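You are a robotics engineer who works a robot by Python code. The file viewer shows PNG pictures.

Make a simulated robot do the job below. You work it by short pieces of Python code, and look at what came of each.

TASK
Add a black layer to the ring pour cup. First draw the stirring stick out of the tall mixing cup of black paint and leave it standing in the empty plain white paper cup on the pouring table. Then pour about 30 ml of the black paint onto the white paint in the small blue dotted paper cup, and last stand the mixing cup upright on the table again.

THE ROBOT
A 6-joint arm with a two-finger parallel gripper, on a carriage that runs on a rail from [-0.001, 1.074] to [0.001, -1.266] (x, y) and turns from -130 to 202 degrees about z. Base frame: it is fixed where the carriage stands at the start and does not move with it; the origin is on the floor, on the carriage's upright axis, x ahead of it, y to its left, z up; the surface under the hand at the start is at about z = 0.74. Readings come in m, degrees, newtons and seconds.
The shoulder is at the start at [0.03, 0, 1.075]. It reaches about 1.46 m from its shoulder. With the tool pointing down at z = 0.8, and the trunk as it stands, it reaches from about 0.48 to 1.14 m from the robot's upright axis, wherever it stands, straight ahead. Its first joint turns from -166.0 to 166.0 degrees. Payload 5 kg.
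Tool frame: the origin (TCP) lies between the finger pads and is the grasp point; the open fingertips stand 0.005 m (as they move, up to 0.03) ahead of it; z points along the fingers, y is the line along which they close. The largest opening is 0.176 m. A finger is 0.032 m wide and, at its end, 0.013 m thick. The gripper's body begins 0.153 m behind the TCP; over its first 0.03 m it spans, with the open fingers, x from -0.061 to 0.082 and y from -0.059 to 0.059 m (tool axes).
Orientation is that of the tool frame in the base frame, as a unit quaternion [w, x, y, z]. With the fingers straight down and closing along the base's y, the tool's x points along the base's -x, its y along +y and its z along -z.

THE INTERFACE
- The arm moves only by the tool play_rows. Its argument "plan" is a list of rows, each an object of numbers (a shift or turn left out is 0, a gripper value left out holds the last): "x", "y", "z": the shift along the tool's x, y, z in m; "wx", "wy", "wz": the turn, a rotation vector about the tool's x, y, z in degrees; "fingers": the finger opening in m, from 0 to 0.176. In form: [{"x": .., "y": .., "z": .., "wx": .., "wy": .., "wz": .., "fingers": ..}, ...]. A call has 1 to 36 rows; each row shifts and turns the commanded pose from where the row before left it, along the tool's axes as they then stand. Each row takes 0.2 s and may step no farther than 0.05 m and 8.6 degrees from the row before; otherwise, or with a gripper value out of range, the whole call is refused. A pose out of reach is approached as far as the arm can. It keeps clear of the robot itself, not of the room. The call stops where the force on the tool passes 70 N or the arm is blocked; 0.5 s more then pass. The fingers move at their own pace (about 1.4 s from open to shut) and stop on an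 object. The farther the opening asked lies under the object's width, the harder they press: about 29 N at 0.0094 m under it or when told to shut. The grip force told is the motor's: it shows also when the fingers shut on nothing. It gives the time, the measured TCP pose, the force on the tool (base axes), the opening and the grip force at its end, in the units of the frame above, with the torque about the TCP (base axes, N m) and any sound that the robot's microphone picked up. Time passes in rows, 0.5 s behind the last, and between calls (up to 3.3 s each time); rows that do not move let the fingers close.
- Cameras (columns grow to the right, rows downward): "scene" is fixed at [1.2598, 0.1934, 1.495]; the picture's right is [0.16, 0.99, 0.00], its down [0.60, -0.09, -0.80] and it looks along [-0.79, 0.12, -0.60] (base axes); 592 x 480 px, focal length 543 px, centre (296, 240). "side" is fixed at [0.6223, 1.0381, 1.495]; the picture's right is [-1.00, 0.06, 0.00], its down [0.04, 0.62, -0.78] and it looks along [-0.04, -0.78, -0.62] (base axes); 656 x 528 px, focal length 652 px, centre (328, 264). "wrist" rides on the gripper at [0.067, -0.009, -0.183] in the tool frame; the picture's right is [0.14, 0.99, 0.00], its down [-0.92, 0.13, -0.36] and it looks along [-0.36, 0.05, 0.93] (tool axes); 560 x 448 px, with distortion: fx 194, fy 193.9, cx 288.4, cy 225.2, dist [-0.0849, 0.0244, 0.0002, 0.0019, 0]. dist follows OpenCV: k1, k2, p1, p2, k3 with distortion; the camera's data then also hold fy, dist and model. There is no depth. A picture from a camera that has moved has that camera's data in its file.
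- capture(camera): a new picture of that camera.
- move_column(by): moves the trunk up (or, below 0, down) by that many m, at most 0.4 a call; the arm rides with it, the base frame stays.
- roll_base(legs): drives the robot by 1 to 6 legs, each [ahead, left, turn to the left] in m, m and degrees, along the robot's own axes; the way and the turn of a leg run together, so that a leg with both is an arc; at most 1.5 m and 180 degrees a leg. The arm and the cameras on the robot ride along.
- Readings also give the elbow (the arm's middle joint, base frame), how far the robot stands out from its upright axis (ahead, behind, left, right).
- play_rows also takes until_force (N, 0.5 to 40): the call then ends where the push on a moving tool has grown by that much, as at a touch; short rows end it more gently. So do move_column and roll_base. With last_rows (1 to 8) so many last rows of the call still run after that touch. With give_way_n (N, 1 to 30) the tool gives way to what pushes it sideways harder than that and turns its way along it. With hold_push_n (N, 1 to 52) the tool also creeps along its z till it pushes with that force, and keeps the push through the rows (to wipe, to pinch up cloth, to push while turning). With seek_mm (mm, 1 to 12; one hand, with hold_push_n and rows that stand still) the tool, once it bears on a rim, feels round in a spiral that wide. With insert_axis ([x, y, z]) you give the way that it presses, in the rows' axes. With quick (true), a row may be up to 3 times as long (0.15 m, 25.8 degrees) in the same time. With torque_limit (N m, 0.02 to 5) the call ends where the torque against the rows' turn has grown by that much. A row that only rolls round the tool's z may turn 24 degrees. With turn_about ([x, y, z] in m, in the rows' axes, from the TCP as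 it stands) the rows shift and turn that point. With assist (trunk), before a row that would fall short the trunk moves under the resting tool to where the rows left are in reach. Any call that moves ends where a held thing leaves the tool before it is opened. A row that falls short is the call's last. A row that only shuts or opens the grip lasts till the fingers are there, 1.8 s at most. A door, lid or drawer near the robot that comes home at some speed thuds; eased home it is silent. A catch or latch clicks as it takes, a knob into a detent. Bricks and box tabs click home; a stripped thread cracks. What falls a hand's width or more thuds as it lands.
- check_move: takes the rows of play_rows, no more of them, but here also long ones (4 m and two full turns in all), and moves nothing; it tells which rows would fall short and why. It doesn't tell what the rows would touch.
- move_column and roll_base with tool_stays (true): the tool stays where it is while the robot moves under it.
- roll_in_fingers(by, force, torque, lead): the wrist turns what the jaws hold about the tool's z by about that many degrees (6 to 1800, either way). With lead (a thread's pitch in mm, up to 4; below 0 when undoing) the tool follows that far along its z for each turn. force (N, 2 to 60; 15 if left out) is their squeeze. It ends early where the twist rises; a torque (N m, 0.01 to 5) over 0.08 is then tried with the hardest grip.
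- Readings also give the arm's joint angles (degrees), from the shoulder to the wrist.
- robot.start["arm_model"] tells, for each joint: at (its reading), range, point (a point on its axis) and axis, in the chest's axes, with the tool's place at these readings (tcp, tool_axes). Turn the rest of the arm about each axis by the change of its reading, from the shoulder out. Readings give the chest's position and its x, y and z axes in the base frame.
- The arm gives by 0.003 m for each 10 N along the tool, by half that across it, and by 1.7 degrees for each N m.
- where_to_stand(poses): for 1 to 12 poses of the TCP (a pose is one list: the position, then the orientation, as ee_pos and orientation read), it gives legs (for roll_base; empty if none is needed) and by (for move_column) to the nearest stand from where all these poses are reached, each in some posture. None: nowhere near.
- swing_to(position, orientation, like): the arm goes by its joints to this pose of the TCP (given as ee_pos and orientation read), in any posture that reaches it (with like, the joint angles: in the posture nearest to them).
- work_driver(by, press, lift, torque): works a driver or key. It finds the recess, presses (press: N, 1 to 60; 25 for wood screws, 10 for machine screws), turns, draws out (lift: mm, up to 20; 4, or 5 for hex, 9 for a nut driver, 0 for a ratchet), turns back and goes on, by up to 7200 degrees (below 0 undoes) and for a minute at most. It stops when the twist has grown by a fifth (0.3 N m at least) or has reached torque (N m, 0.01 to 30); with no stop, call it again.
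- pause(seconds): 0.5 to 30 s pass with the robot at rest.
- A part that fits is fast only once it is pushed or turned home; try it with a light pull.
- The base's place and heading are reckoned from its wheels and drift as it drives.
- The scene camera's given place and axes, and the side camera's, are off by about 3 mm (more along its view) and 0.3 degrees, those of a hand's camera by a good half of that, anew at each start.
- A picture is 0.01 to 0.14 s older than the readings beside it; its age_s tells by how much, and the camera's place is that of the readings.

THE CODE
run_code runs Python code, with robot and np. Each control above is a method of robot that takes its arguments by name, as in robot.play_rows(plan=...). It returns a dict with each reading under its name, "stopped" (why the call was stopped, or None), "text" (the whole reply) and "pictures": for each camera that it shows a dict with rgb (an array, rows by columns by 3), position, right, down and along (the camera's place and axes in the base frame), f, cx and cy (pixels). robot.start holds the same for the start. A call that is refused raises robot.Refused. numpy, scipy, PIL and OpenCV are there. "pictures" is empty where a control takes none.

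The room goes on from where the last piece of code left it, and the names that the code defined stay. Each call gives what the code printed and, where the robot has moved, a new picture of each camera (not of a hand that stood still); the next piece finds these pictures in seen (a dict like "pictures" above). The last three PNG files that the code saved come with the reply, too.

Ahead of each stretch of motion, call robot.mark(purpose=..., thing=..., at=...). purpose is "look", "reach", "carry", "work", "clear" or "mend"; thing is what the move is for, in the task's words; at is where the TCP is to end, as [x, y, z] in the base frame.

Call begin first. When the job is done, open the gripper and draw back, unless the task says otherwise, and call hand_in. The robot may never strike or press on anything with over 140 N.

Request:
begin()

```text
The code runs in /workdir/runs/start0.
time_s: 0.0
ee_pos: [0.8184, 0.0166, 1.1088]
orientation: [-0.001, 0.0, 1.0, 0.0]
ft_force: [0.1, -0.6, 0.1]
ft_torque: [0.02, -0.02, -0.01]
grip_width: 0.1761
grasp_force: 0.0
joint angles: [-1.2, 28.7, 0.0, 89.2, 0.0, 62.0, 1.2]
elbow: [0.3823, 0.0056, 1.6199]
trunk travel left (down, up): [-0.042, 0.308]
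robot x, y, heading: [0.0001, -0.0011, 0.2]
stands out: [0.879, 0.247, 1.304, 1.496]
chest position: [0.0003, 0.0001, 1.0743]
chest axes: [[1.0, 0.0, 0.0], [0.0, 1.0, 0.0], [0.0, 0.0, 1.0]]
at 0 s; pictures: scene, wrist, side
```

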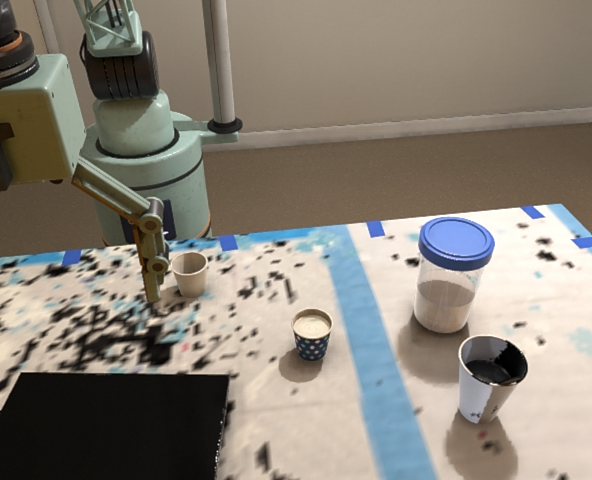

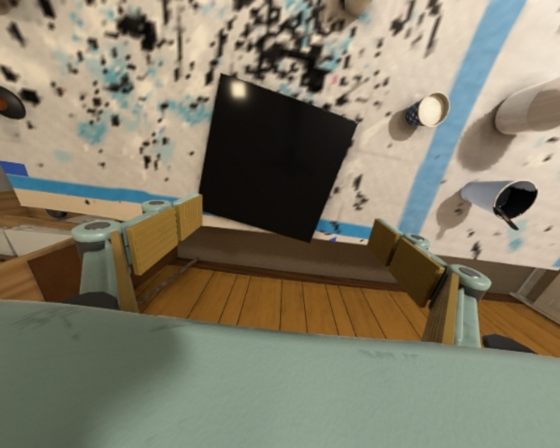

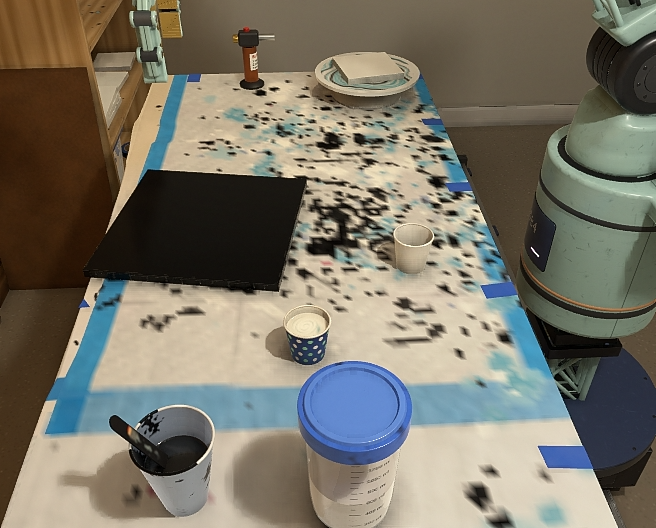

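```python
import cv2, json
from PIL import Image
S=robot.start
print({k:v for k,v in S.items() if k not in('pictures','text')})
P=S['pictures']
for k,p in P.items():
    print(k,{a:b for a,b in p.items() if a!='rgb'})
def crop(p,box,name,z=6):
    im=Image.fromarray(p['rgb'] if isinstance(p,dict) else p).crop(box)
    im=im.resize((im.width*z,im.height*z),Image.BICUBIC); im.save(name)
crop(P['side'],(90,385,240,528),'a.png',6)
crop(P['scene'],(430,310,560,440),'b.png',7)
crop(P['wrist'],(440,150,560,250),'c.png',7)
```

```text
{'stopped': None, 'time_s': 0.0, 'ee_pos': [0.8184, 0.0166, 1.1088], 'orientation': [-0.001, 0.0, 1.0, 0.0], 'ft_force': [0.1, -0.6, 0.1], 'ft_torque': [0.02, -0.02, -0.01], 'grip_width': 0.1761, 'grasp_force': 0.0, 'joint angles': [-1.2, 28.7, 0.0, 89.2, 0.0, 62.0, 1.2], 'elbow': [0.3823, 0.0056, 1.6199], 'trunk travel left (down, up)': [-0.042, 0.308], 'robot x, y, heading': [0.0001, -0.0011, 0.2], 'stands out': [0.879, 0.247, 1.304, 1.496], 'chest position': [0.0003, 0.0001, 1.0743], 'chest axes': [[1.0, 0.0, 0.0], [0.0, 1.0, 0.0], [0.0, 0.0, 1.0]], 'arm_model': {'at': [-1.18, 28.75, 0.0, 89.21, -0.01, 62.04, 1.18], 'range': [[-164.0, 164.0], [-84.0, 118.0], [0.0, 0.0], [2.0, 147.0], [-164.0, 164.0], [-115.0, 115.0], [-172.0, 172.0]], 'point': [[0.03, 0.0, -0.178], [0.03, 0.0, 0.0], [0.1237, 0.0019, 0.1709], [0.3818, 0.0073, 0.5479], [0.5359, 0.0105, 0.517], [0.8183, 0.0163, 0.3671], [0.8183, 0.0163, 0.2971]], 'axis': [[0.0, 0.0, -1.0], [-0.0207, 0.9998, 0.0], [0.0, 0.0, 0.0], [-0.0207, 0.9998, 0.0], [0.8831, 0.0182, -0.4689], [-0.0207, 0.9998, -0.0001], [-0.0001, -0.0001, -1.0]], 'slides': [False, False, False, False, False, False, False], 'tcp': [0.8183, 0.0163, 0.0341], 'tool_axes': [[-1.0, 0.0, 0.0001], [0.0, 1.0, -0.0001], [-0.0001, -0.0001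, -1.0]]}}
scene {'position': array([1.2598, 0.1934, 1.495 ]), 'right': array([0.1557, 0.9878, 0.    ]), 'down': array([ 0.5969, -0.0941, -0.7968]), 'along': array([-0.787 ,  0.1241, -0.6043]), 'f': 543.1, 'cx': 296.0, 'cy': 240.0, 'age_s': 0.08}
wrist {'position': array([0.7519, 0.0066, 1.2918]), 'right': array([-1.385e-01,  9.904e-01,  9.000e-04]), 'down': array([0.9227, 0.1288, 0.3635]), 'along': array([ 0.3598,  0.0511, -0.9316]), 'f': 194.0, 'cx': 288.4, 'cy': 225.2, 'fy': 193.9, 'dist': array([-0.0849,  0.0244,  0.0002,  0.0019,  0.    ]), 'model': 'radial', 'age_s': 0.071}
side {'position': array([0.6223, 1.0381, 1.495 ]), 'right': array([-0.9983,  0.0574,  0.    ]), 'down': array([ 0.0358,  0.6215, -0.7826]), 'along': array([-0.045 , -0.7813, -0.6225]), 'f': 652.2, 'cx': 328.0, 'cy': 264.0, 'age_s': 0.103}
at 0 s; pictures: a.png, b.png, c.png
```

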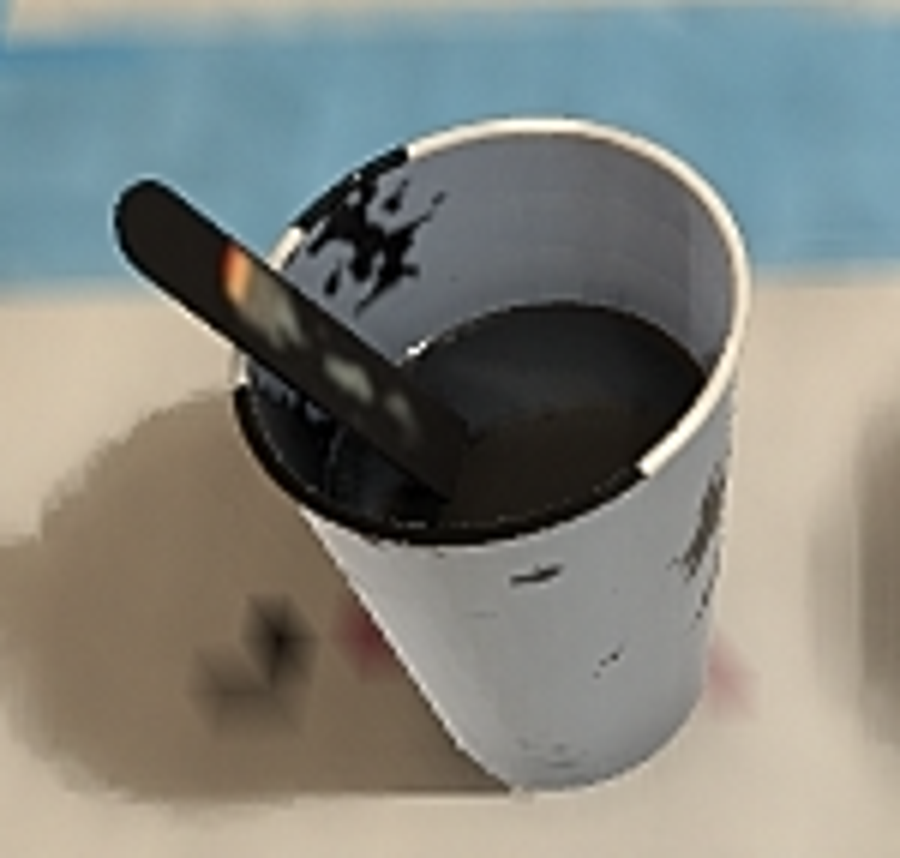

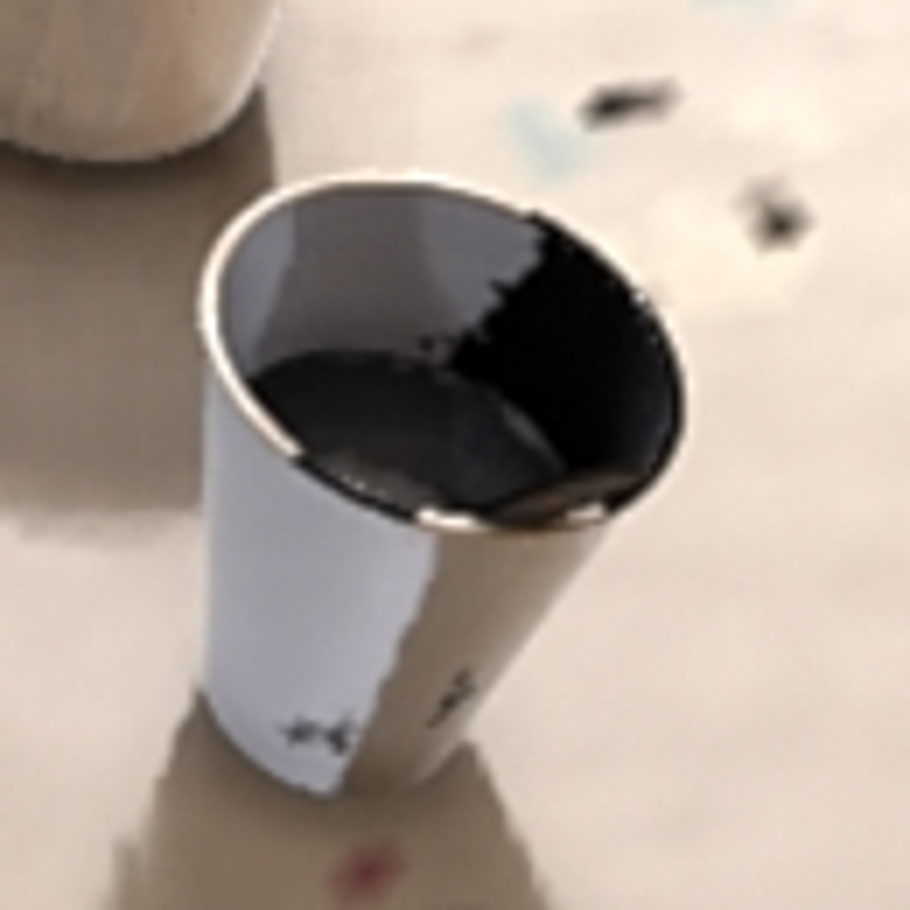

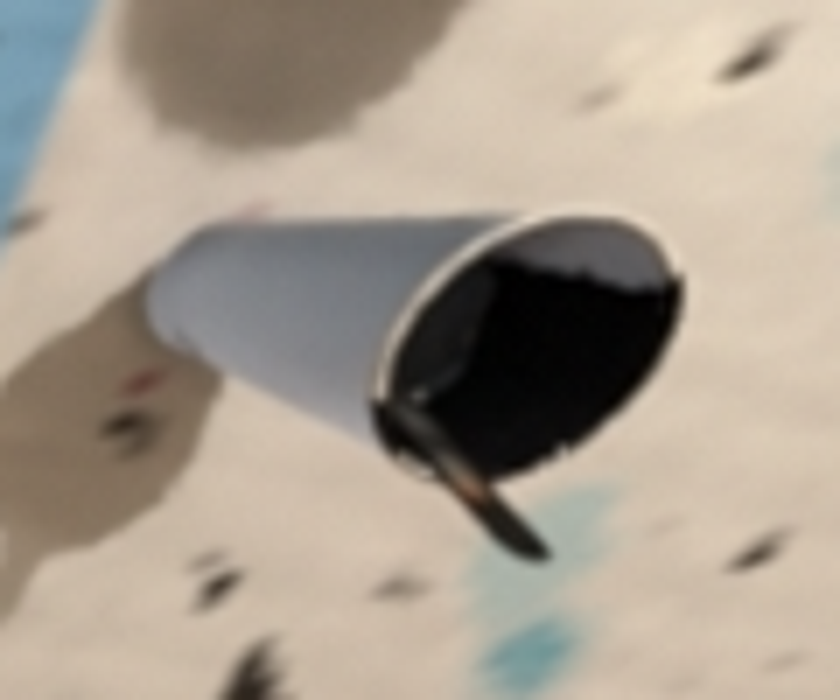

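```python
from scipy.spatial.transform import Rotation as Rot, Slerp
from scipy.optimize import least_squares
def proj(p,X):
    X=np.atleast_2d(X)-p['position']
    x=X@p['right']/(X@p['along']); y=X@p['down']/(X@p['along'])
    if 'dist' in p:
        k1,k2,p1,p2,k3=p['dist']; r2=x*x+y*y; d=1+k1*r2+k2*r2**2+k3*r2**3
        x,y=x*d+2*p1*x*y+p2*(r2+2*x*x), y*d+p1*(r2+2*y*y)+2*p2*x*y
    return np.c_[p['cx']+p['f']*x,p['cy']+p.get('fy',p['f'])*y]
def ray(p,uv):
    uv=np.atleast_2d(np.array(uv,float))
    if 'dist' in p:
        K=np.array([[p['f'],0,p['cx']],[0,p['fy'],p['cy']],[0,0,1]])
        n=cv2.undistortPointsIter(uv.reshape(-1,1,2),K,np.array(p['dist']),None,None,(3,100,1e-9)).reshape(-1,2)
    else: n=(uv-[p['cx'],p['cy']])/p['f']
    d=n[:,:1]*p['right']+n[:,1:]*p['down']+p['along']
    return d/np.linalg.norm(d,axis=1,keepdims=True)
def onz(p,uv,z):
    d=ray(p,uv); return p['position']+d*((z-p['position'][2])/d[:,2:])
def tri(obs):
    A=np.zeros((3,3));b=np.zeros(3)
    for p,uv in obs:
        d=ray(p,uv)[0];M=np.eye(3)-np.outer(d,d);A+=M;b+=M@p['position']
    X=np.linalg.solve(A,b)
    return X,[ (proj(p,X)[0]-uv).round(2) for p,uv in obs]
def avg(cam,n=6):
    ps=[robot.capture(camera=cam)['pictures'][cam] for i in range(n)]
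    p=dict(ps[-1]); p['rgb']=np.mean([q['rgb'].astype(float) for q in ps],0).round().astype(np.uint8); return p
A0={c:avg(c) for c in ['scene','side','wrist']}
def multi(items,name):
    ims=[]
    for p,box,z in items:
        im=Image.fromarray(p['rgb'] if isinstance(p,dict) else p).crop(box); ims.append(im.resize((im.width*z,im.height*z),Image.BICUBIC))
    W=sum(i.width for i in ims);H=max(i.height for i in ims);o=Image.new('RGB',(W,H));x=0
    for i in ims:o.paste(i,(x,0));x+=i.width
    o.save(name)
multi([(A0['side'],(270,295,345,370),8),(A0['scene'],(275,295,350,370),8)],'a.png')
multi([(A0['side'],(375,210,450,285),8),(A0['scene'],(155,235,230,310),8)],'b.png')
crop(A0['wrist'],(390,80,470,140),'c.png',10)
```

```text
at 0 s; pictures: a.png, b.png, c.png
```

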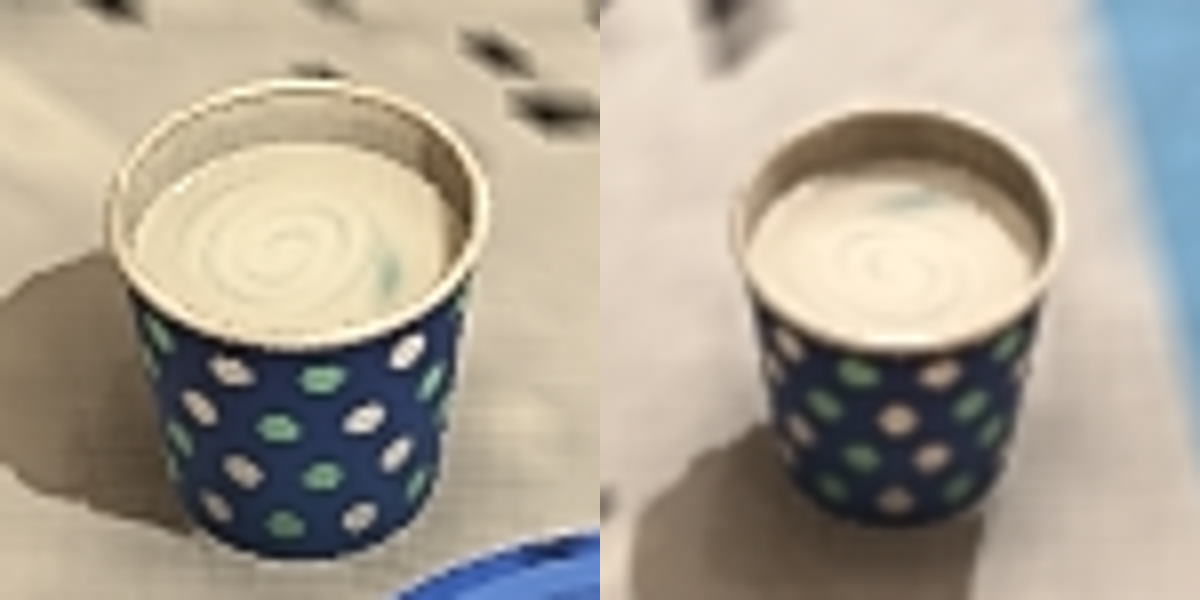

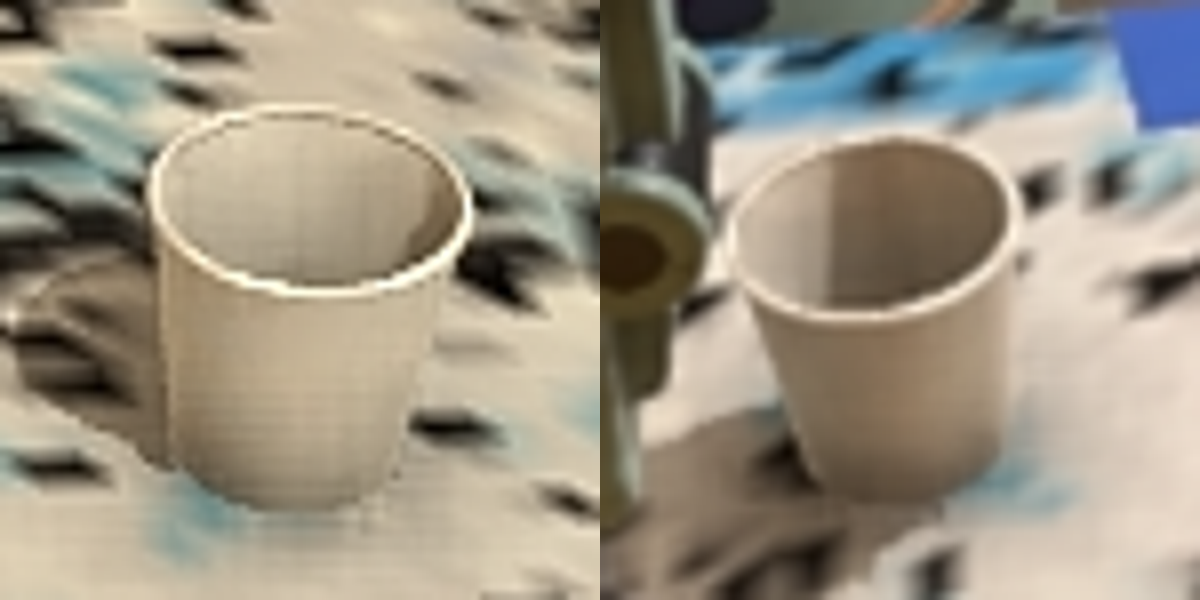

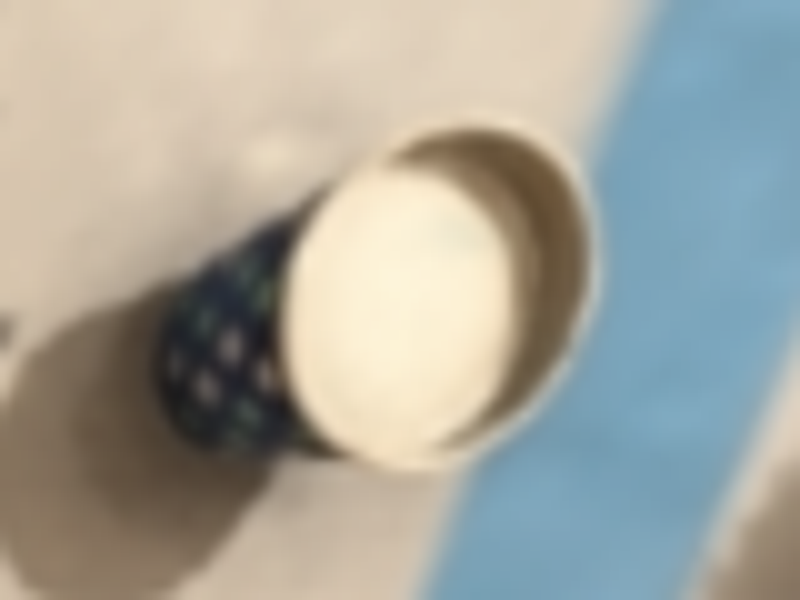

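```python
def px(pts,box,z,off=0): return (np.array(pts,float)-[off,0])/z+np.array(box[:2])
def fitc(obs,x0,fix={}):
    # horizontal circle x,y,z,r
    idx=[i for i in range(4) if i not in fix]
    def full(v):
        q=np.array(x0,float);q[idx]=v
        for i,a in fix.items():q[i]=a
        return q
    t=np.linspace(0,2*np.pi,1440)
    def res(v):
        q=full(v);out=[]
        C=np.c_[q[0]+q[3]*np.cos(t),q[1]+q[3]*np.sin(t),np.full_like(t,q[2])]
        for p,uv in obs:
            c=proj(p,C);m=c.mean(0)
            for u in uv:
                d=np.linalg.norm(c-u,axis=1);i=d.argmin();tg=c[(i+1)%1439]-c[i-1 if i>0 else 1438];n=np.array([-tg[1],tg[0]])/np.linalg.norm(tg)
                out.append((u-c[i])@n)
        return out
    r=least_squares(res,np.array(x0,float)[idx],diff_step=1e-4,x_scale=0.01)
    return full(r.x).round(4),np.sqrt(np.mean(r.fun**2)).round(2)
sd,sc,wr=A0['side'],A0['scene'],A0['wrist']
mrim=[(sd,px([(410,152),(470,130),(540,123),(620,137),(690,180),(735,245),(741,300),(722,375),(680,438),(645,468),(560,515),(430,538),(330,515),(265,460),(241,400),(262,290),(300,232)],(90,385),6)),
(sc,px([(208,310),(222,245),(280,195),(380,176),(460,187),(525,212),(640,300),(680,400),(655,475),(600,513),(520,527),(430,515),(297,455),(240,390)],(430,310),7)),
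(wr,px([(380,400),(400,330),(450,268),(520,225),(590,212),(650,232),(677,275),(660,360),(560,450),(420,467)],(440,150),7))]
print('mix rim',fitc(mrim,[.8,.45,.86,.045]),fitc(mrim[:2],[.8,.45,.86,.045]))
drim=[(sd,px([(114,215),(135,155),(200,105),(300,84),(400,102),(462,150),(483,210),(460,275),(390,325),(295,342),(200,325),(135,275)],(270,295),8)),
(sc,px([(737,225),(760,165),(820,118),(895,105),(970,120),(1035,170),(1057,228),(1035,290),(970,335),(895,346),(820,330),(760,285)],(275,295),8,600)),
(wr,px([(480,120),(560,160),(597,250),(575,350),(510,430),(420,468),(330,440),(287,340),(320,215),(400,145)],(390,80),10))]
print('dot rim',fitc(drim,[.65,.3,.8,.035]),fitc(drim[:2],[.65,.3,.8,.035]))
wrim=[(sd,px([(154,195),(180,145),(240,113),(305,106),(380,122),(445,162),(469,210),(445,258),(385,285),(320,291),(240,278),(178,242)],(375,210),8)),
(sc,px([(730,245),(755,190),(820,146),(895,133),(965,146),(1008,185),(1015,220),(985,270),(920,308),(850,319),(785,308),(745,280)],(155,235),8,600))]
print('white rim',fitc(wrim,[.45,.1,.8,.035]))
# table points
print(tri([(sc,px([(368,875)],(430,310),7)[0]),(wr,px([(143,382)],(440,150),7)[0]),(sd,px([(362,635)],(90,385),6)[0])]))
print(tri([(wr,px([(122,425)],(440,150),7)[0]),(sd,px([(278,642)],(90,385),6)[0])]))
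print('stick tip',tri([(wr,px([(545,558)],(440,150),7)[0]),(sd,px([(122,195)],(90,385),6)[0])]))
```

```text
mix rim (array([0.7763, 0.5634, 0.866 , 0.0477]), np.float64(1.11)) (array([0.776 , 0.5646, 0.8677, 0.0478]), np.float64(0.52))
dot rim (array([0.6128, 0.3214, 0.8146, 0.035 ]), np.float64(0.92)) (array([0.6126, 0.3231, 0.8163, 0.0349]), np.float64(0.32))
white rim (array([0.4175, 0.1142, 0.8175, 0.0347]), np.float64(0.3))
(array([0.82315899, 0.55208433, 0.74456591]), [array([-1.81,  0.89]), array([1.12, 0.16]), array([-0.14,  0.8 ])])
(array([0.84261429, 0.54984149, 0.74194635]), [array([ 0.07, -0.33]), array([-0.78,  0.  ])])
stick tip (array([0.83950877, 0.55838034, 0.903377  ]), [array([0.02, 0.14]), array([0.32, 0.04])])
at 0 s; pictures: none, as the robot has not moved
```

```python
def ortho(p,z=0.742,x0=0.2,x1=1.05,y0=-0.3,y1=0.8,s=0.0015):
    xs=np.arange(x0,x1,s);ys=np.arange(y0,y1,s)
    X,Y=np.meshgrid(xs,ys,indexing='ij')
    uv=proj(p,np.c_[X.ravel(),Y.ravel(),np.full(X.size,z)])-0.5
    return cv2.remap(p['rgb'],uv[:,0].reshape(X.shape).astype(np.float32),uv[:,1].reshape(X.shape).astype(np.float32),cv2.INTER_CUBIC)
O={c:ortho(A0[c]) for c in A0}
Image.fromarray(np.vstack([O['side'],O['scene']])).save('a.png')
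Image.fromarray(O['wrist']).save('b.png')
g=lambda im:(255*(im/255.)**0.5).astype(np.uint8)
multi([(g(sd['rgb']),(100,395,220,490),7),(g(sc['rgb']),(455,330,535,400),9)],'c.png')
```

```text
at 0 s; pictures: a.png, b.png, c.png
```

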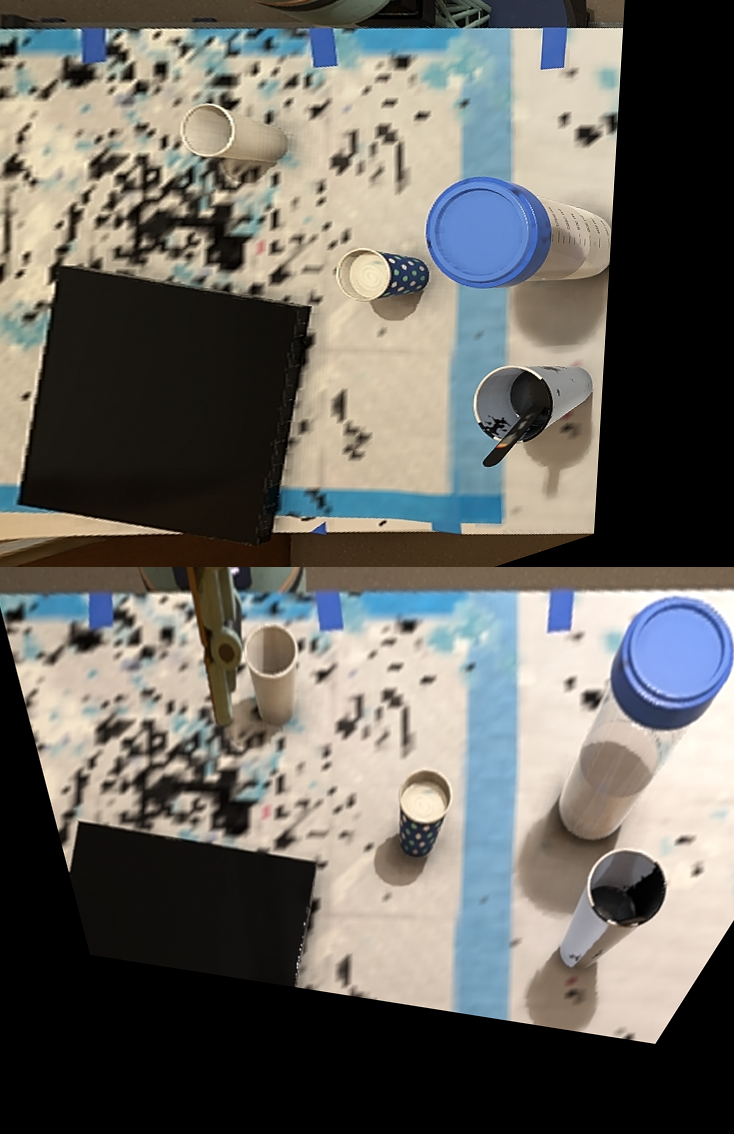

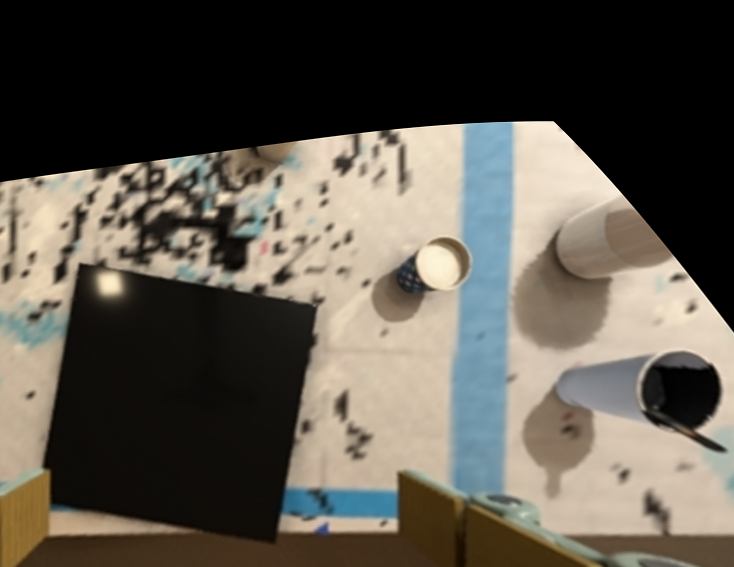

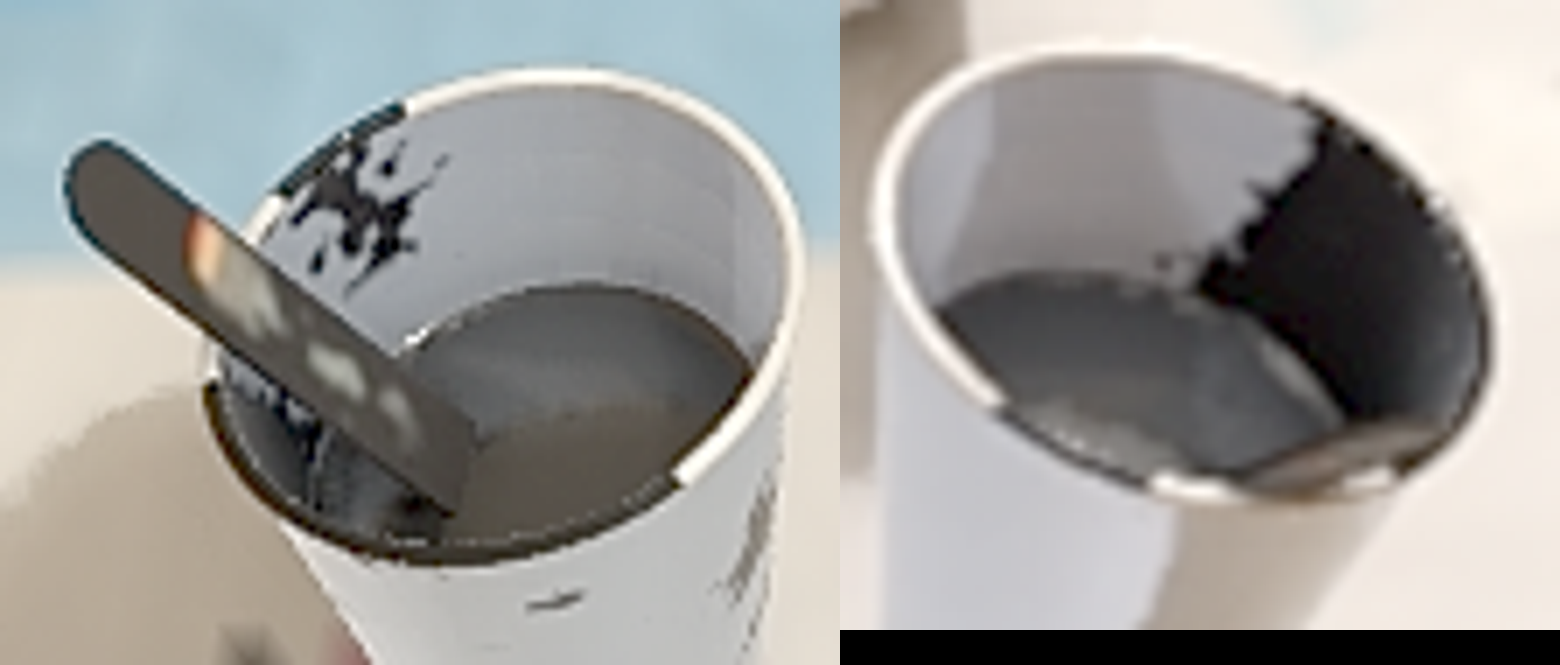

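```python
def matches(pa,pb,z=0.742,hw=16,sr=12,thr=0.88,x0=0.2,y0=-0.3,s=0.0015,step=20):
    a=cv2.cvtColor(ortho(pa,z),cv2.COLOR_RGB2GRAY).astype(np.float32);b=cv2.cvtColor(ortho(pb,z),cv2.COLOR_RGB2GRAY).astype(np.float32)
    a=cv2.GaussianBlur(a,(0,0),1.2);b=cv2.GaussianBlur(b,(0,0),1.2)
    out=[]
    for i in range(hw+sr+20,a.shape[0]-hw-sr-25,step):
        for j in range(hw+sr,a.shape[1]-hw-sr,step):
            t=a[i-hw:i+hw+1,j-hw:j+hw+1]; w=b[i-hw-sr:i+hw+sr+1,j-hw-sr:j+hw+sr+1]
            if t.min()<2 or w.min()<2 or t.std()<7: continue
            gy,gx=np.gradient(t);ev=np.linalg.eigvalsh([[ (gx*gx).mean(),(gx*gy).mean()],[(gx*gy).mean(),(gy*gy).mean()]])
            if ev[0]<3 or ev[0]<0.2*ev[1]: continue
            X=np.array([x0+i*s,y0+j*s,z])
            if X[0]>0.56 and X[1]<0.21 and X[1]>-0.3: continue
            r=cv2.matchTemplate(w,t,cv2.TM_CCOEFF_NORMED);k=np.unravel_index(r.argmax(),r.shape)
            if r.max()<thr or min(k)<1 or max(k)>2*sr-1: continue
            f=lambda m,c,p:0.5*(m-p)/(m-2*c+p)
            di=k[0]-sr+f(*r[k[0]-1:k[0]+2,k[1]]);dj=k[1]-sr+f(*r[k[0],k[1]-1:k[1]+2])
            out.append((proj(pa,X)[0],proj(pb,X+[di*s,dj*s,0])[0],di,dj))
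    return out
M={(a,b):matches(A0[a],A0[b]) for a,b in [('side','scene'),('side','wrist'),('scene','wrist')]}
for k,m in M.items(): print(k,len(m),np.median([x[2:] for x in m],0)*1.5)
def adj(p,v):
    q=dict(p);R=Rot.from_rotvec(v[3:6]);q['position']=p['position']+v[:3]
    for k in('right','down','along'):q[k]=R.apply(p[k])
    return q
names=['side','scene','wrist']
def nm(p): return [n for n in names if A0[n] is p][0]
def circres(p,uv,q):
    X=onz(p,uv,q[2]);d=X[:,:2]-q[:2];Y=X.copy();Y[:,:2]=q[:2]+d/np.linalg.norm(d,axis=1,keepdims=True)*q[3]
    return (np.linalg.norm(d,axis=1)-q[3])*p['f']/np.linalg.norm(X-p['position'],axis=1)
def res(v):
    C={n:adj(A0[n],v[6*i:6*i+6]) for i,n in enumerate(names)};z=v[18];o=[]
    for i,n in enumerate(names):
        k=0.6 if n=='wrist' else 1
        o+=list(v[6*i:6*i+3]/(0.003*k))+list(v[6*i+3:6*i+6]/(np.radians(0.25)*k))
    for (a,b),m in M.items():
        d=onz(C[a],[x[0] for x in m],z)-onz(C[b],[x[1] for x in m],z);o+=list(d[:,:2].ravel()/0.001)
    for j,ob in enumerate([mrim,drim,wrim]):
        for p,uv in ob:o+=list(circres(C[nm(p)],uv,v[19+4*j:23+4*j])/0.4)
    return np.array(o)
v0=np.r_[np.zeros(18),0.742,0.7763,0.5634,0.866,0.0477,0.6128,0.3214,0.8146,0.035,0.4175,0.1142,0.8175,0.0347]
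r=least_squares(res,v0,loss='soft_l1',x_scale=0.001);V=r.x
print(V[:18].reshape(3,6).round(4),V[18],V[19:].reshape(3,4).round(4),np.sqrt(np.mean(r.fun**2)))
C0={n:adj(A0[n],V[6*i:6*i+6]) for i,n in enumerate(names)}
```

```text
('side', 'scene') 161 [-3.31225294  8.92955977]
('side', 'wrist') 62 [1.33228241 4.68995033]
('scene', 'wrist') 72 [ 4.5026966  -3.52109568]
[[ 0.0002  0.0001 -0.0012  0.0016 -0.0018 -0.0021]
 [-0.0017 -0.0003 -0.0005 -0.0041 -0.0032  0.0002]
 [ 0.0005  0.0001  0.0006 -0.0003  0.0027  0.0007]] 0.741747761165409 [[0.7765 0.5627 0.8631 0.0478]
 [0.612  0.3208 0.8111 0.0351]
 [0.4154 0.1111 0.8116 0.0349]] 0.9565654386645883
at 0 s; pictures: none, as the robot has not moved
```

```python
sd,sc,wr=C0['side'],C0['scene'],C0['wrist'];ZT=V[18]
MIX,DOT,WH=V[19:].reshape(3,4)
print('mix foot',fitc([(sd,px([(520,790),(580,790),(640,768),(690,720)],(90,385),6)),(sc,px([(215,730),(260,775),(320,798)],(430,310),7)),(wr,px([(147,295),(160,262),(160,332),(185,238)],(440,150),7))],[*MIX[:2],ZT,.03],{0:MIX[0],1:MIX[1],2:ZT}))
print('mix lvl',fitc([(sd,px([(420,337),(480,303),(540,286),(600,285),(670,302),(720,335),(750,370)],(100,395),7)),(sc,px([(940,305),(990,275),(1060,268),(1130,272),(1280,345),(1330,400)],(455,330),9,840))],[*MIX[:2],.82,.04],{0:MIX[0],1:MIX[1]}))
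print('dot foot',fitc([(sd,px([(190,515),(240,550),(300,560),(360,548),(410,515)],(270,295),8)),(sc,px([(810,485),(850,518),(895,527),(950,515),(990,485)],(275,295),8,600)),(wr,px([(157,360),(175,420),(175,305)],(390,80),10))],[*DOT[:2],ZT,.03],{0:DOT[0],1:DOT[1],2:ZT}))
print('dot lvl',fitc([(sd,px([(140,228),(180,182),(240,150),(300,142),(370,152),(425,182),(452,225)],(270,295),8)),(sc,px([(755,225),(800,183),(890,158),(980,182)],(275,295),8,600))],[*DOT[:2],.795,.033],{0:DOT[0],1:DOT[1]}))
print('wh foot',fitc([(sd,px([(185,475),(230,503),(285,512),(340,505),(385,478)],(375,210),8)),(sc,px([(830,490),(890,503),(950,492),(995,460)],(155,235),8,600))],[*WH[:2],ZT,.03],{0:WH[0],1:WH[1],2:ZT}))
print('jar lid',fitc([(sd,np.array([(298,402),(354,361),(411,402),(355,446),(315,373),(395,374)],float)),(sc,np.array([(419,235),(455,216),(495,241),(460,260)],float))],[.55,.55,.94,.06]))
tip=tri([(wr,px([(545,558)],(440,150),7)[0]),(sd,px([(74,158)],(100,395),7)[0])]);print(tip)
org=tri([(wr,px([(478,493)],(440,150),7)[0]),(sd,px([(192,245)],(100,395),7)[0])]);print(org)
print((proj(sc,tip[0])-[455,330])*9+[840,0])
multi([(g(sd['rgb']),(100,405,180,480),10),(g(wr['rgb']),(485,195,530,240),16)],'c.png')
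```

```text
mix foot (array([0.7765, 0.5627, 0.7417, 0.0284]), np.float64(0.62))
mix lvl (array([0.7765, 0.5627, 0.8181, 0.0377]), np.float64(0.19))
dot foot (array([0.612 , 0.3208, 0.7417, 0.025 ]), np.float64(0.37))
dot lvl (array([0.612 , 0.3208, 0.7992, 0.0314]), np.float64(0.43))
wh foot (array([0.4154, 0.1111, 0.7417, 0.0256]), np.float64(0.36))
jar lid (array([0.5669, 0.5777, 0.9331, 0.061 ]), np.float64(1.17))
(array([0.83893568, 0.55983267, 0.90263222]), [array([0.01, 0.21]), array([0.48, 0.05])])
(array([0.82532492, 0.5581228 , 0.87689347]), [array([-0.01,  0.26]), array([0.59, 0.04])])
[[1404.1883889   412.16210636]]
at 0 s; pictures: c.png
```

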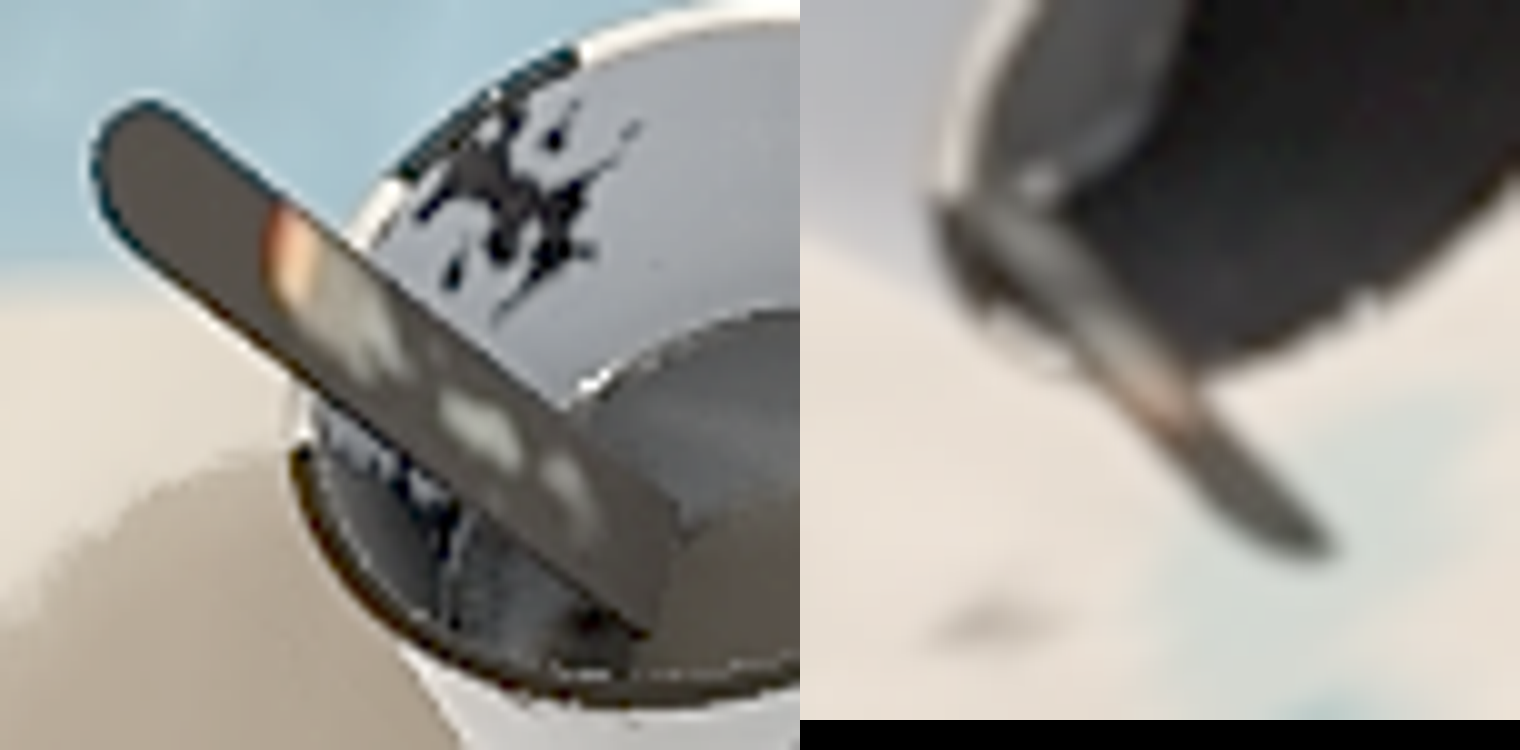

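```python
e=onz(sd,px([(697,512),(648,636)],(100,405),10),0.8181);print(e,e.mean(0),np.linalg.norm(e[0]-e[1]))
T=tip[0];ax=T-e.mean(0);ax/=np.linalg.norm(ax);print('axis',ax,np.degrees(np.arccos(ax[2])),np.degrees(np.arctan2(ax[1],ax[0])))
L=(T[2]-ZT-0.003)/ax[2];print(L,T-L*ax)
AM=S['arm_model']
def fk(q):
    R=Rot.identity();t=np.zeros(3);pts=[]
    for i in range(7):
        a=np.array(AM['axis'][i]);p=np.array(AM['point'][i]);pts.append(R.apply(p)+t)
        Ri=Rot.from_rotvec(a*np.radians(q[i]-AM['at'][i]));t=t+R.apply(p-Ri.apply(p));R=R*Ri
    c=np.array(S['chest position'])
    return R.apply(AM['tcp'])+t+c,R*Rot.from_matrix(np.array(AM['tool_axes']).T),np.array(pts)+c
def ik(p,R,q0):
    def f(v):
        q=np.insert(v,2,0);a,b,_=fk(q);return np.r_[a-p,0.3*(b*R.inv()).as_rotvec()]
    r=least_squares(f,np.delete(np.array(q0,float),2));return np.insert(r.x,2,0),np.abs(r.fun).max()
def pose(r):
    w,x,y,z=r['orientation'];return np.array(r['ee_pos']),Rot.from_quat([x,y,z,w])
def frame(y,z):
    z=np.array(z,float);z/=np.linalg.norm(z);y=np.array(y,float);y-=z*(y@z);y/=np.linalg.norm(y);return Rot.from_matrix(np.c_[np.cross(y,z),y,z])
def stickframe(th,az,beta):
    th,az,beta=np.radians([th,az,beta]);h=np.array([np.cos(az),np.sin(az),0]);w=np.array([-np.sin(az),np.cos(az),0]);Z=np.array([0,0,1.])
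    a=np.sin(th)*h+np.cos(th)*Z;n=np.cos(th)*h-np.sin(th)*Z
    return frame(n,-np.cos(beta)*a+np.sin(beta)*w),a,n,w
def cupframe(az,pitch):
    az,pitch=np.radians([az,pitch]);return frame([np.sin(az),-np.cos(az),0],[np.cos(az)*np.cos(pitch),np.sin(az)*np.cos(pitch),-np.sin(pitch)])
def chain(ps,q):
    for (p0,R0),(p1,R1) in zip(ps[:-1],ps[1:]):
        for s in np.linspace(0,1,6)[1:]:
            q,e=ik(p0+(p1-p0)*s,R0*Rot.from_rotvec((R0.inv()*R1).as_rotvec()*s),q)
        print(p1.round(3),q.round(0),round(e,4))
    return q
Rg,a,n,w=stickframe(28,-3,30);pg=T-0.024*a-0.03*Rg.apply([0,0,1])
Rw,a2,_,_=stickframe(39,-3,30);pw=np.array([WH[0]-0.022,WH[1],ZT+0.004])+0.154*a2-0.03*Rw.apply([0,0,1])
Rc=cupframe(85,25);pc=np.array([MIX[0],MIX[1],0.81])
Rp=Rot.from_rotvec(np.radians(-55)*np.array([np.cos(np.radians(85)),np.sin(np.radians(85)),0]))*Rc
chain([pose(S),(pg-0.08*Rg.apply([0,0,1]),Rg),(pg,Rg),(pg+[0.02,0,0.15],Rg),(pw+[0,0,0.1],Rw),(pw,Rw),(pc-0.12*Rc.apply([0,0,1]),Rc),(pc,Rc),(np.array([0.7,0.32,0.85]),Rc),(np.array([0.7,0.32,0.85]),Rp)],S['joint angles'])
multi([(g(sc['rgb']),(0,40,200,320),4),(g(sd['rgb']),(115,0,200,95),8)],'c.png')
```

```text
[[0.78715578 0.55453502 0.8181    ]
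 [0.79074429 0.57166332 0.8181    ]] [0.78895004 0.56309917 0.8181    ] 0.01750017503391283
axis [ 0.50871053 -0.03324365  0.86029556] 30.650215290700732 -3.73889773259982
0.1835235023296645 [0.74557534 0.56593366 0.74474776]
[0.869 0.503 0.966] [-19.  58.   0.  57.  39.  81. 108.] 0.0
[0.839 0.545 0.904] [-22.  59.   0.  62.  40.  75. 106.] 0.0
[0.859 0.545 1.054] [-21.  56.   0.  51.  39.  86. 115.] 0.0
[0.506 0.09  0.986] [  8.  32.   0. 119.  29.  72.  77.] 0.0
[0.506 0.09  0.886] [  8.  40.   0. 120.  31.  64.  71.] 0.0
[0.767 0.454 0.861] [-12.  52.   0. 110.  98.  61.  19.] 0.0
[0.776 0.563 0.81 ] [-20.  58.   0. 104. 106.  58.  20.] 0.0
[0.7  0.32 0.85] [ -2.  51.   0. 121.  93.  64.   9.] 0.0
[0.7  0.32 0.85] [ -3.  56.   0. 134. 121.  81. -66.] 0.0
at 0 s; pictures: c.png
```

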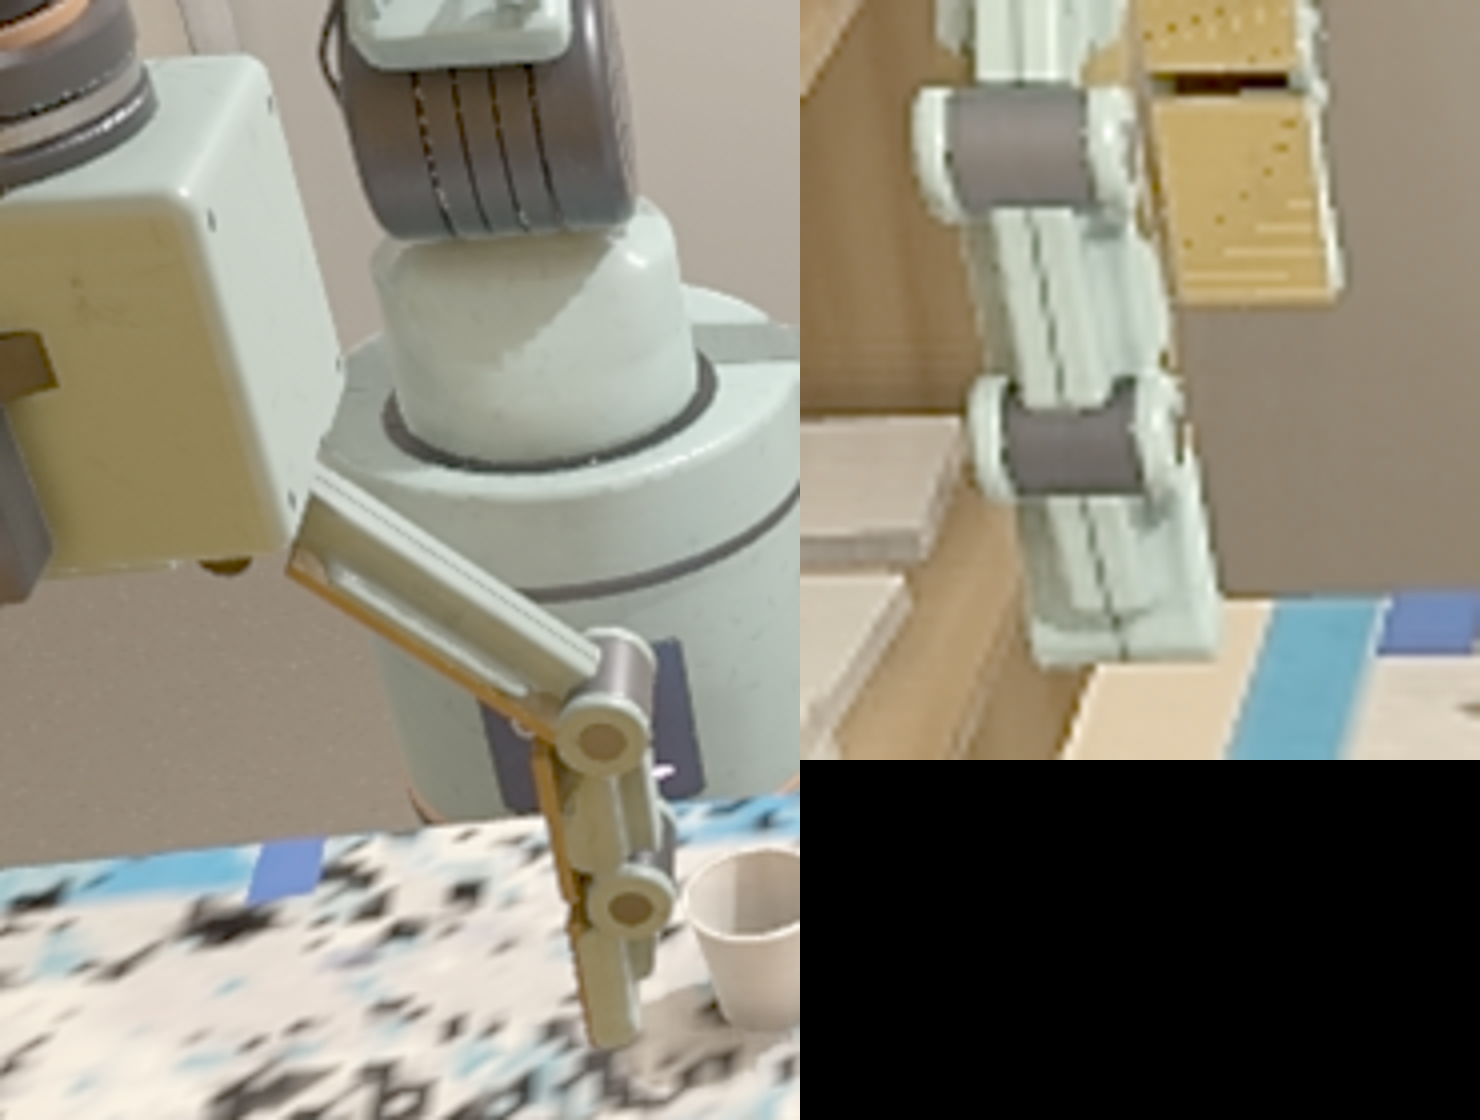

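```python
CMD=[*pose(S),0.176]
KEYS=['stopped','time_s','ee_pos','orientation','ft_force','ft_torque','grip_width','grasp_force','joint angles']
def mkrows(seq):
    p,R,f=CMD;rows=[]
    for p1,R1,f1 in seq:
        d=R.inv().apply(p1-p);wv=np.degrees((R.inv()*R1).as_rotvec())
        row=dict(zip(['x','y','z','wx','wy','wz'],map(float,np.r_[d,wv])))
        if f1 is not None: row['fingers']=float(f1)
        rows.append(row);p,R=p1,R1
    return rows
def play(seq,quiet=False,**kw):
    global last
    last=robot.play_rows(plan=mkrows(seq),**kw)
    fs=[s[2] for s in seq if s[2] is not None]
    CMD[:]=[np.array(seq[-1][0]),seq[-1][1],fs[-1] if fs else CMD[2]]
    p,R=pose(last)
    if not quiet or last['stopped']:
        print({k:last.get(k) for k in KEYS});print('err mm',((p-CMD[0])*1000).round(1),'deg',np.degrees((R*CMD[1].inv()).as_rotvec()).round(2))
    if 'sound' in last['text']: print(last['text'])
    if last['stopped']: CMD[:2]=[p,R]
    return last
def ease(n,k=0.3):
    t=(np.arange(n)+.5)/n;v=np.minimum(1,np.minimum(t,1-t)/k);return np.cumsum(v)/v.sum()
def rint(R0,R1,s): return R0*Rot.from_rotvec((R0.inv()*R1).as_rotvec()*s)
def bez(pts,s):
    pts=[np.array(p,float) for p in pts]
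    while len(pts)>1: pts=[a+(b-a)*s for a,b in zip(pts[:-1],pts[1:])]
    return pts[0]
def path(p1,R1,n,via=[],f=None,start=None,rs=(0,1),fs=(0,1)):
    p0,R0,f0=start or CMD;cl=lambda s,r:np.clip((s-r[0])/(r[1]-r[0]),0,1)
    return [(bez([p0,*via,p1],s),rint(R0,R1,cl(s,rs)),None if f is None else f0+(f-f0)*cl(s,fs)) for s in ease(n)]
Rg,a,n,w=stickframe(29,-4,25);zg=Rg.apply([0,0,1]);pg=T-0.025*a-0.03*zg
pre=pg-0.055*zg
seq=path(pre,Rg,20,via=[pre-0.12*zg],f=0.034,fs=(0,0.8))
print(robot.check_move(plan=mkrows(seq))['text'])
robot.mark(purpose='reach',thing='stirring stick',at=pg.tolist())
play(seq);
```

```text
every row is in reach
Traceback (most recent call last):
  File "code8", line 38, in <module>
    play(seq);
    ~~~~^^^^^
  File "code8", line 14, in play
    last=robot.play_rows(plan=mkrows(seq),**kw)
Refused: row 6 steps farther than a row can; nothing moved
at 0 s; pictures: scene, wrist, side
```

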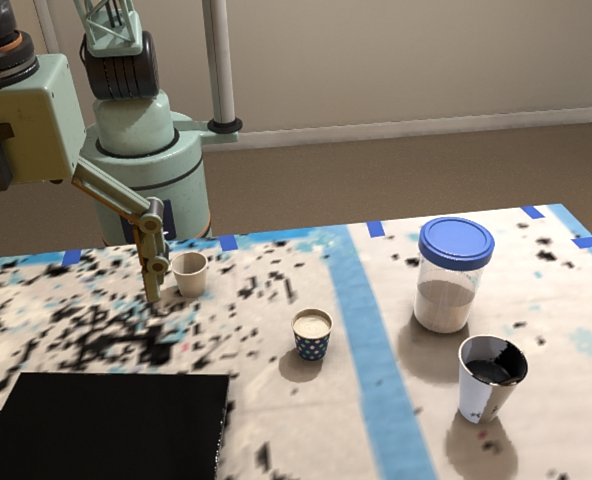

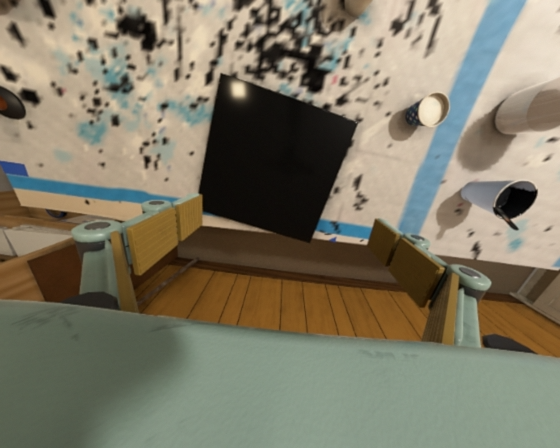

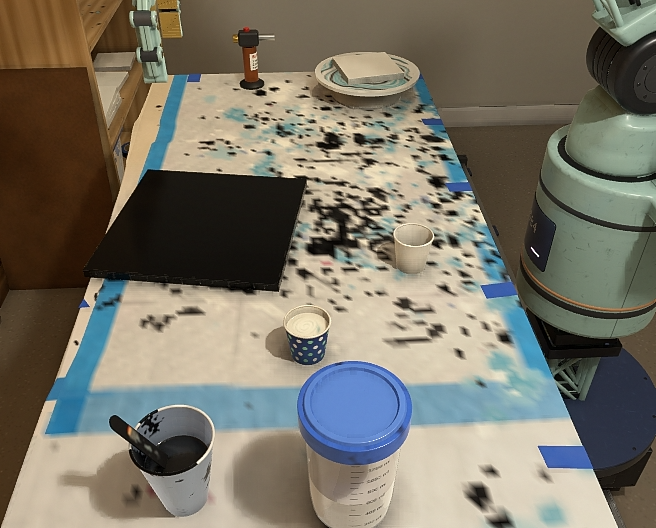

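```python
def steps(seq):
    r=mkrows(seq);return max(np.linalg.norm([x['x'],x['y'],x['z']]) for x in r).round(4),max(np.linalg.norm([x['wx'],x['wy'],x['wz']]) for x in r).round(2)
seq=path(pre,Rg,24,via=[pre-0.12*zg],f=0.034,fs=(0,0.8));print(steps(seq))
robot.mark(purpose='reach',thing='stirring stick',at=pg.tolist())
play(seq);
```

```text
(np.float64(0.0442), np.float64(6.28))
{'stopped': None, 'time_s': 5.2, 'ee_pos': [0.8618, 0.5219, 0.9475], 'orientation': [-0.321, 0.727, 0.607, -0.014], 'ft_force': [0.0, -0.3, 0.7], 'ft_torque': [-0.02, -0.02, 0.01], 'grip_width': 0.0348, 'grasp_force': 0.1, 'joint angles': [-21.0, 60.4, 0.0, 52.8, 34.7, 83.7, 112.1]}
err mm [ 0.2 -0.3 -0.6] deg [-0.05 -0.07  0.27]
at 5 s; pictures: scene, wrist, side
```

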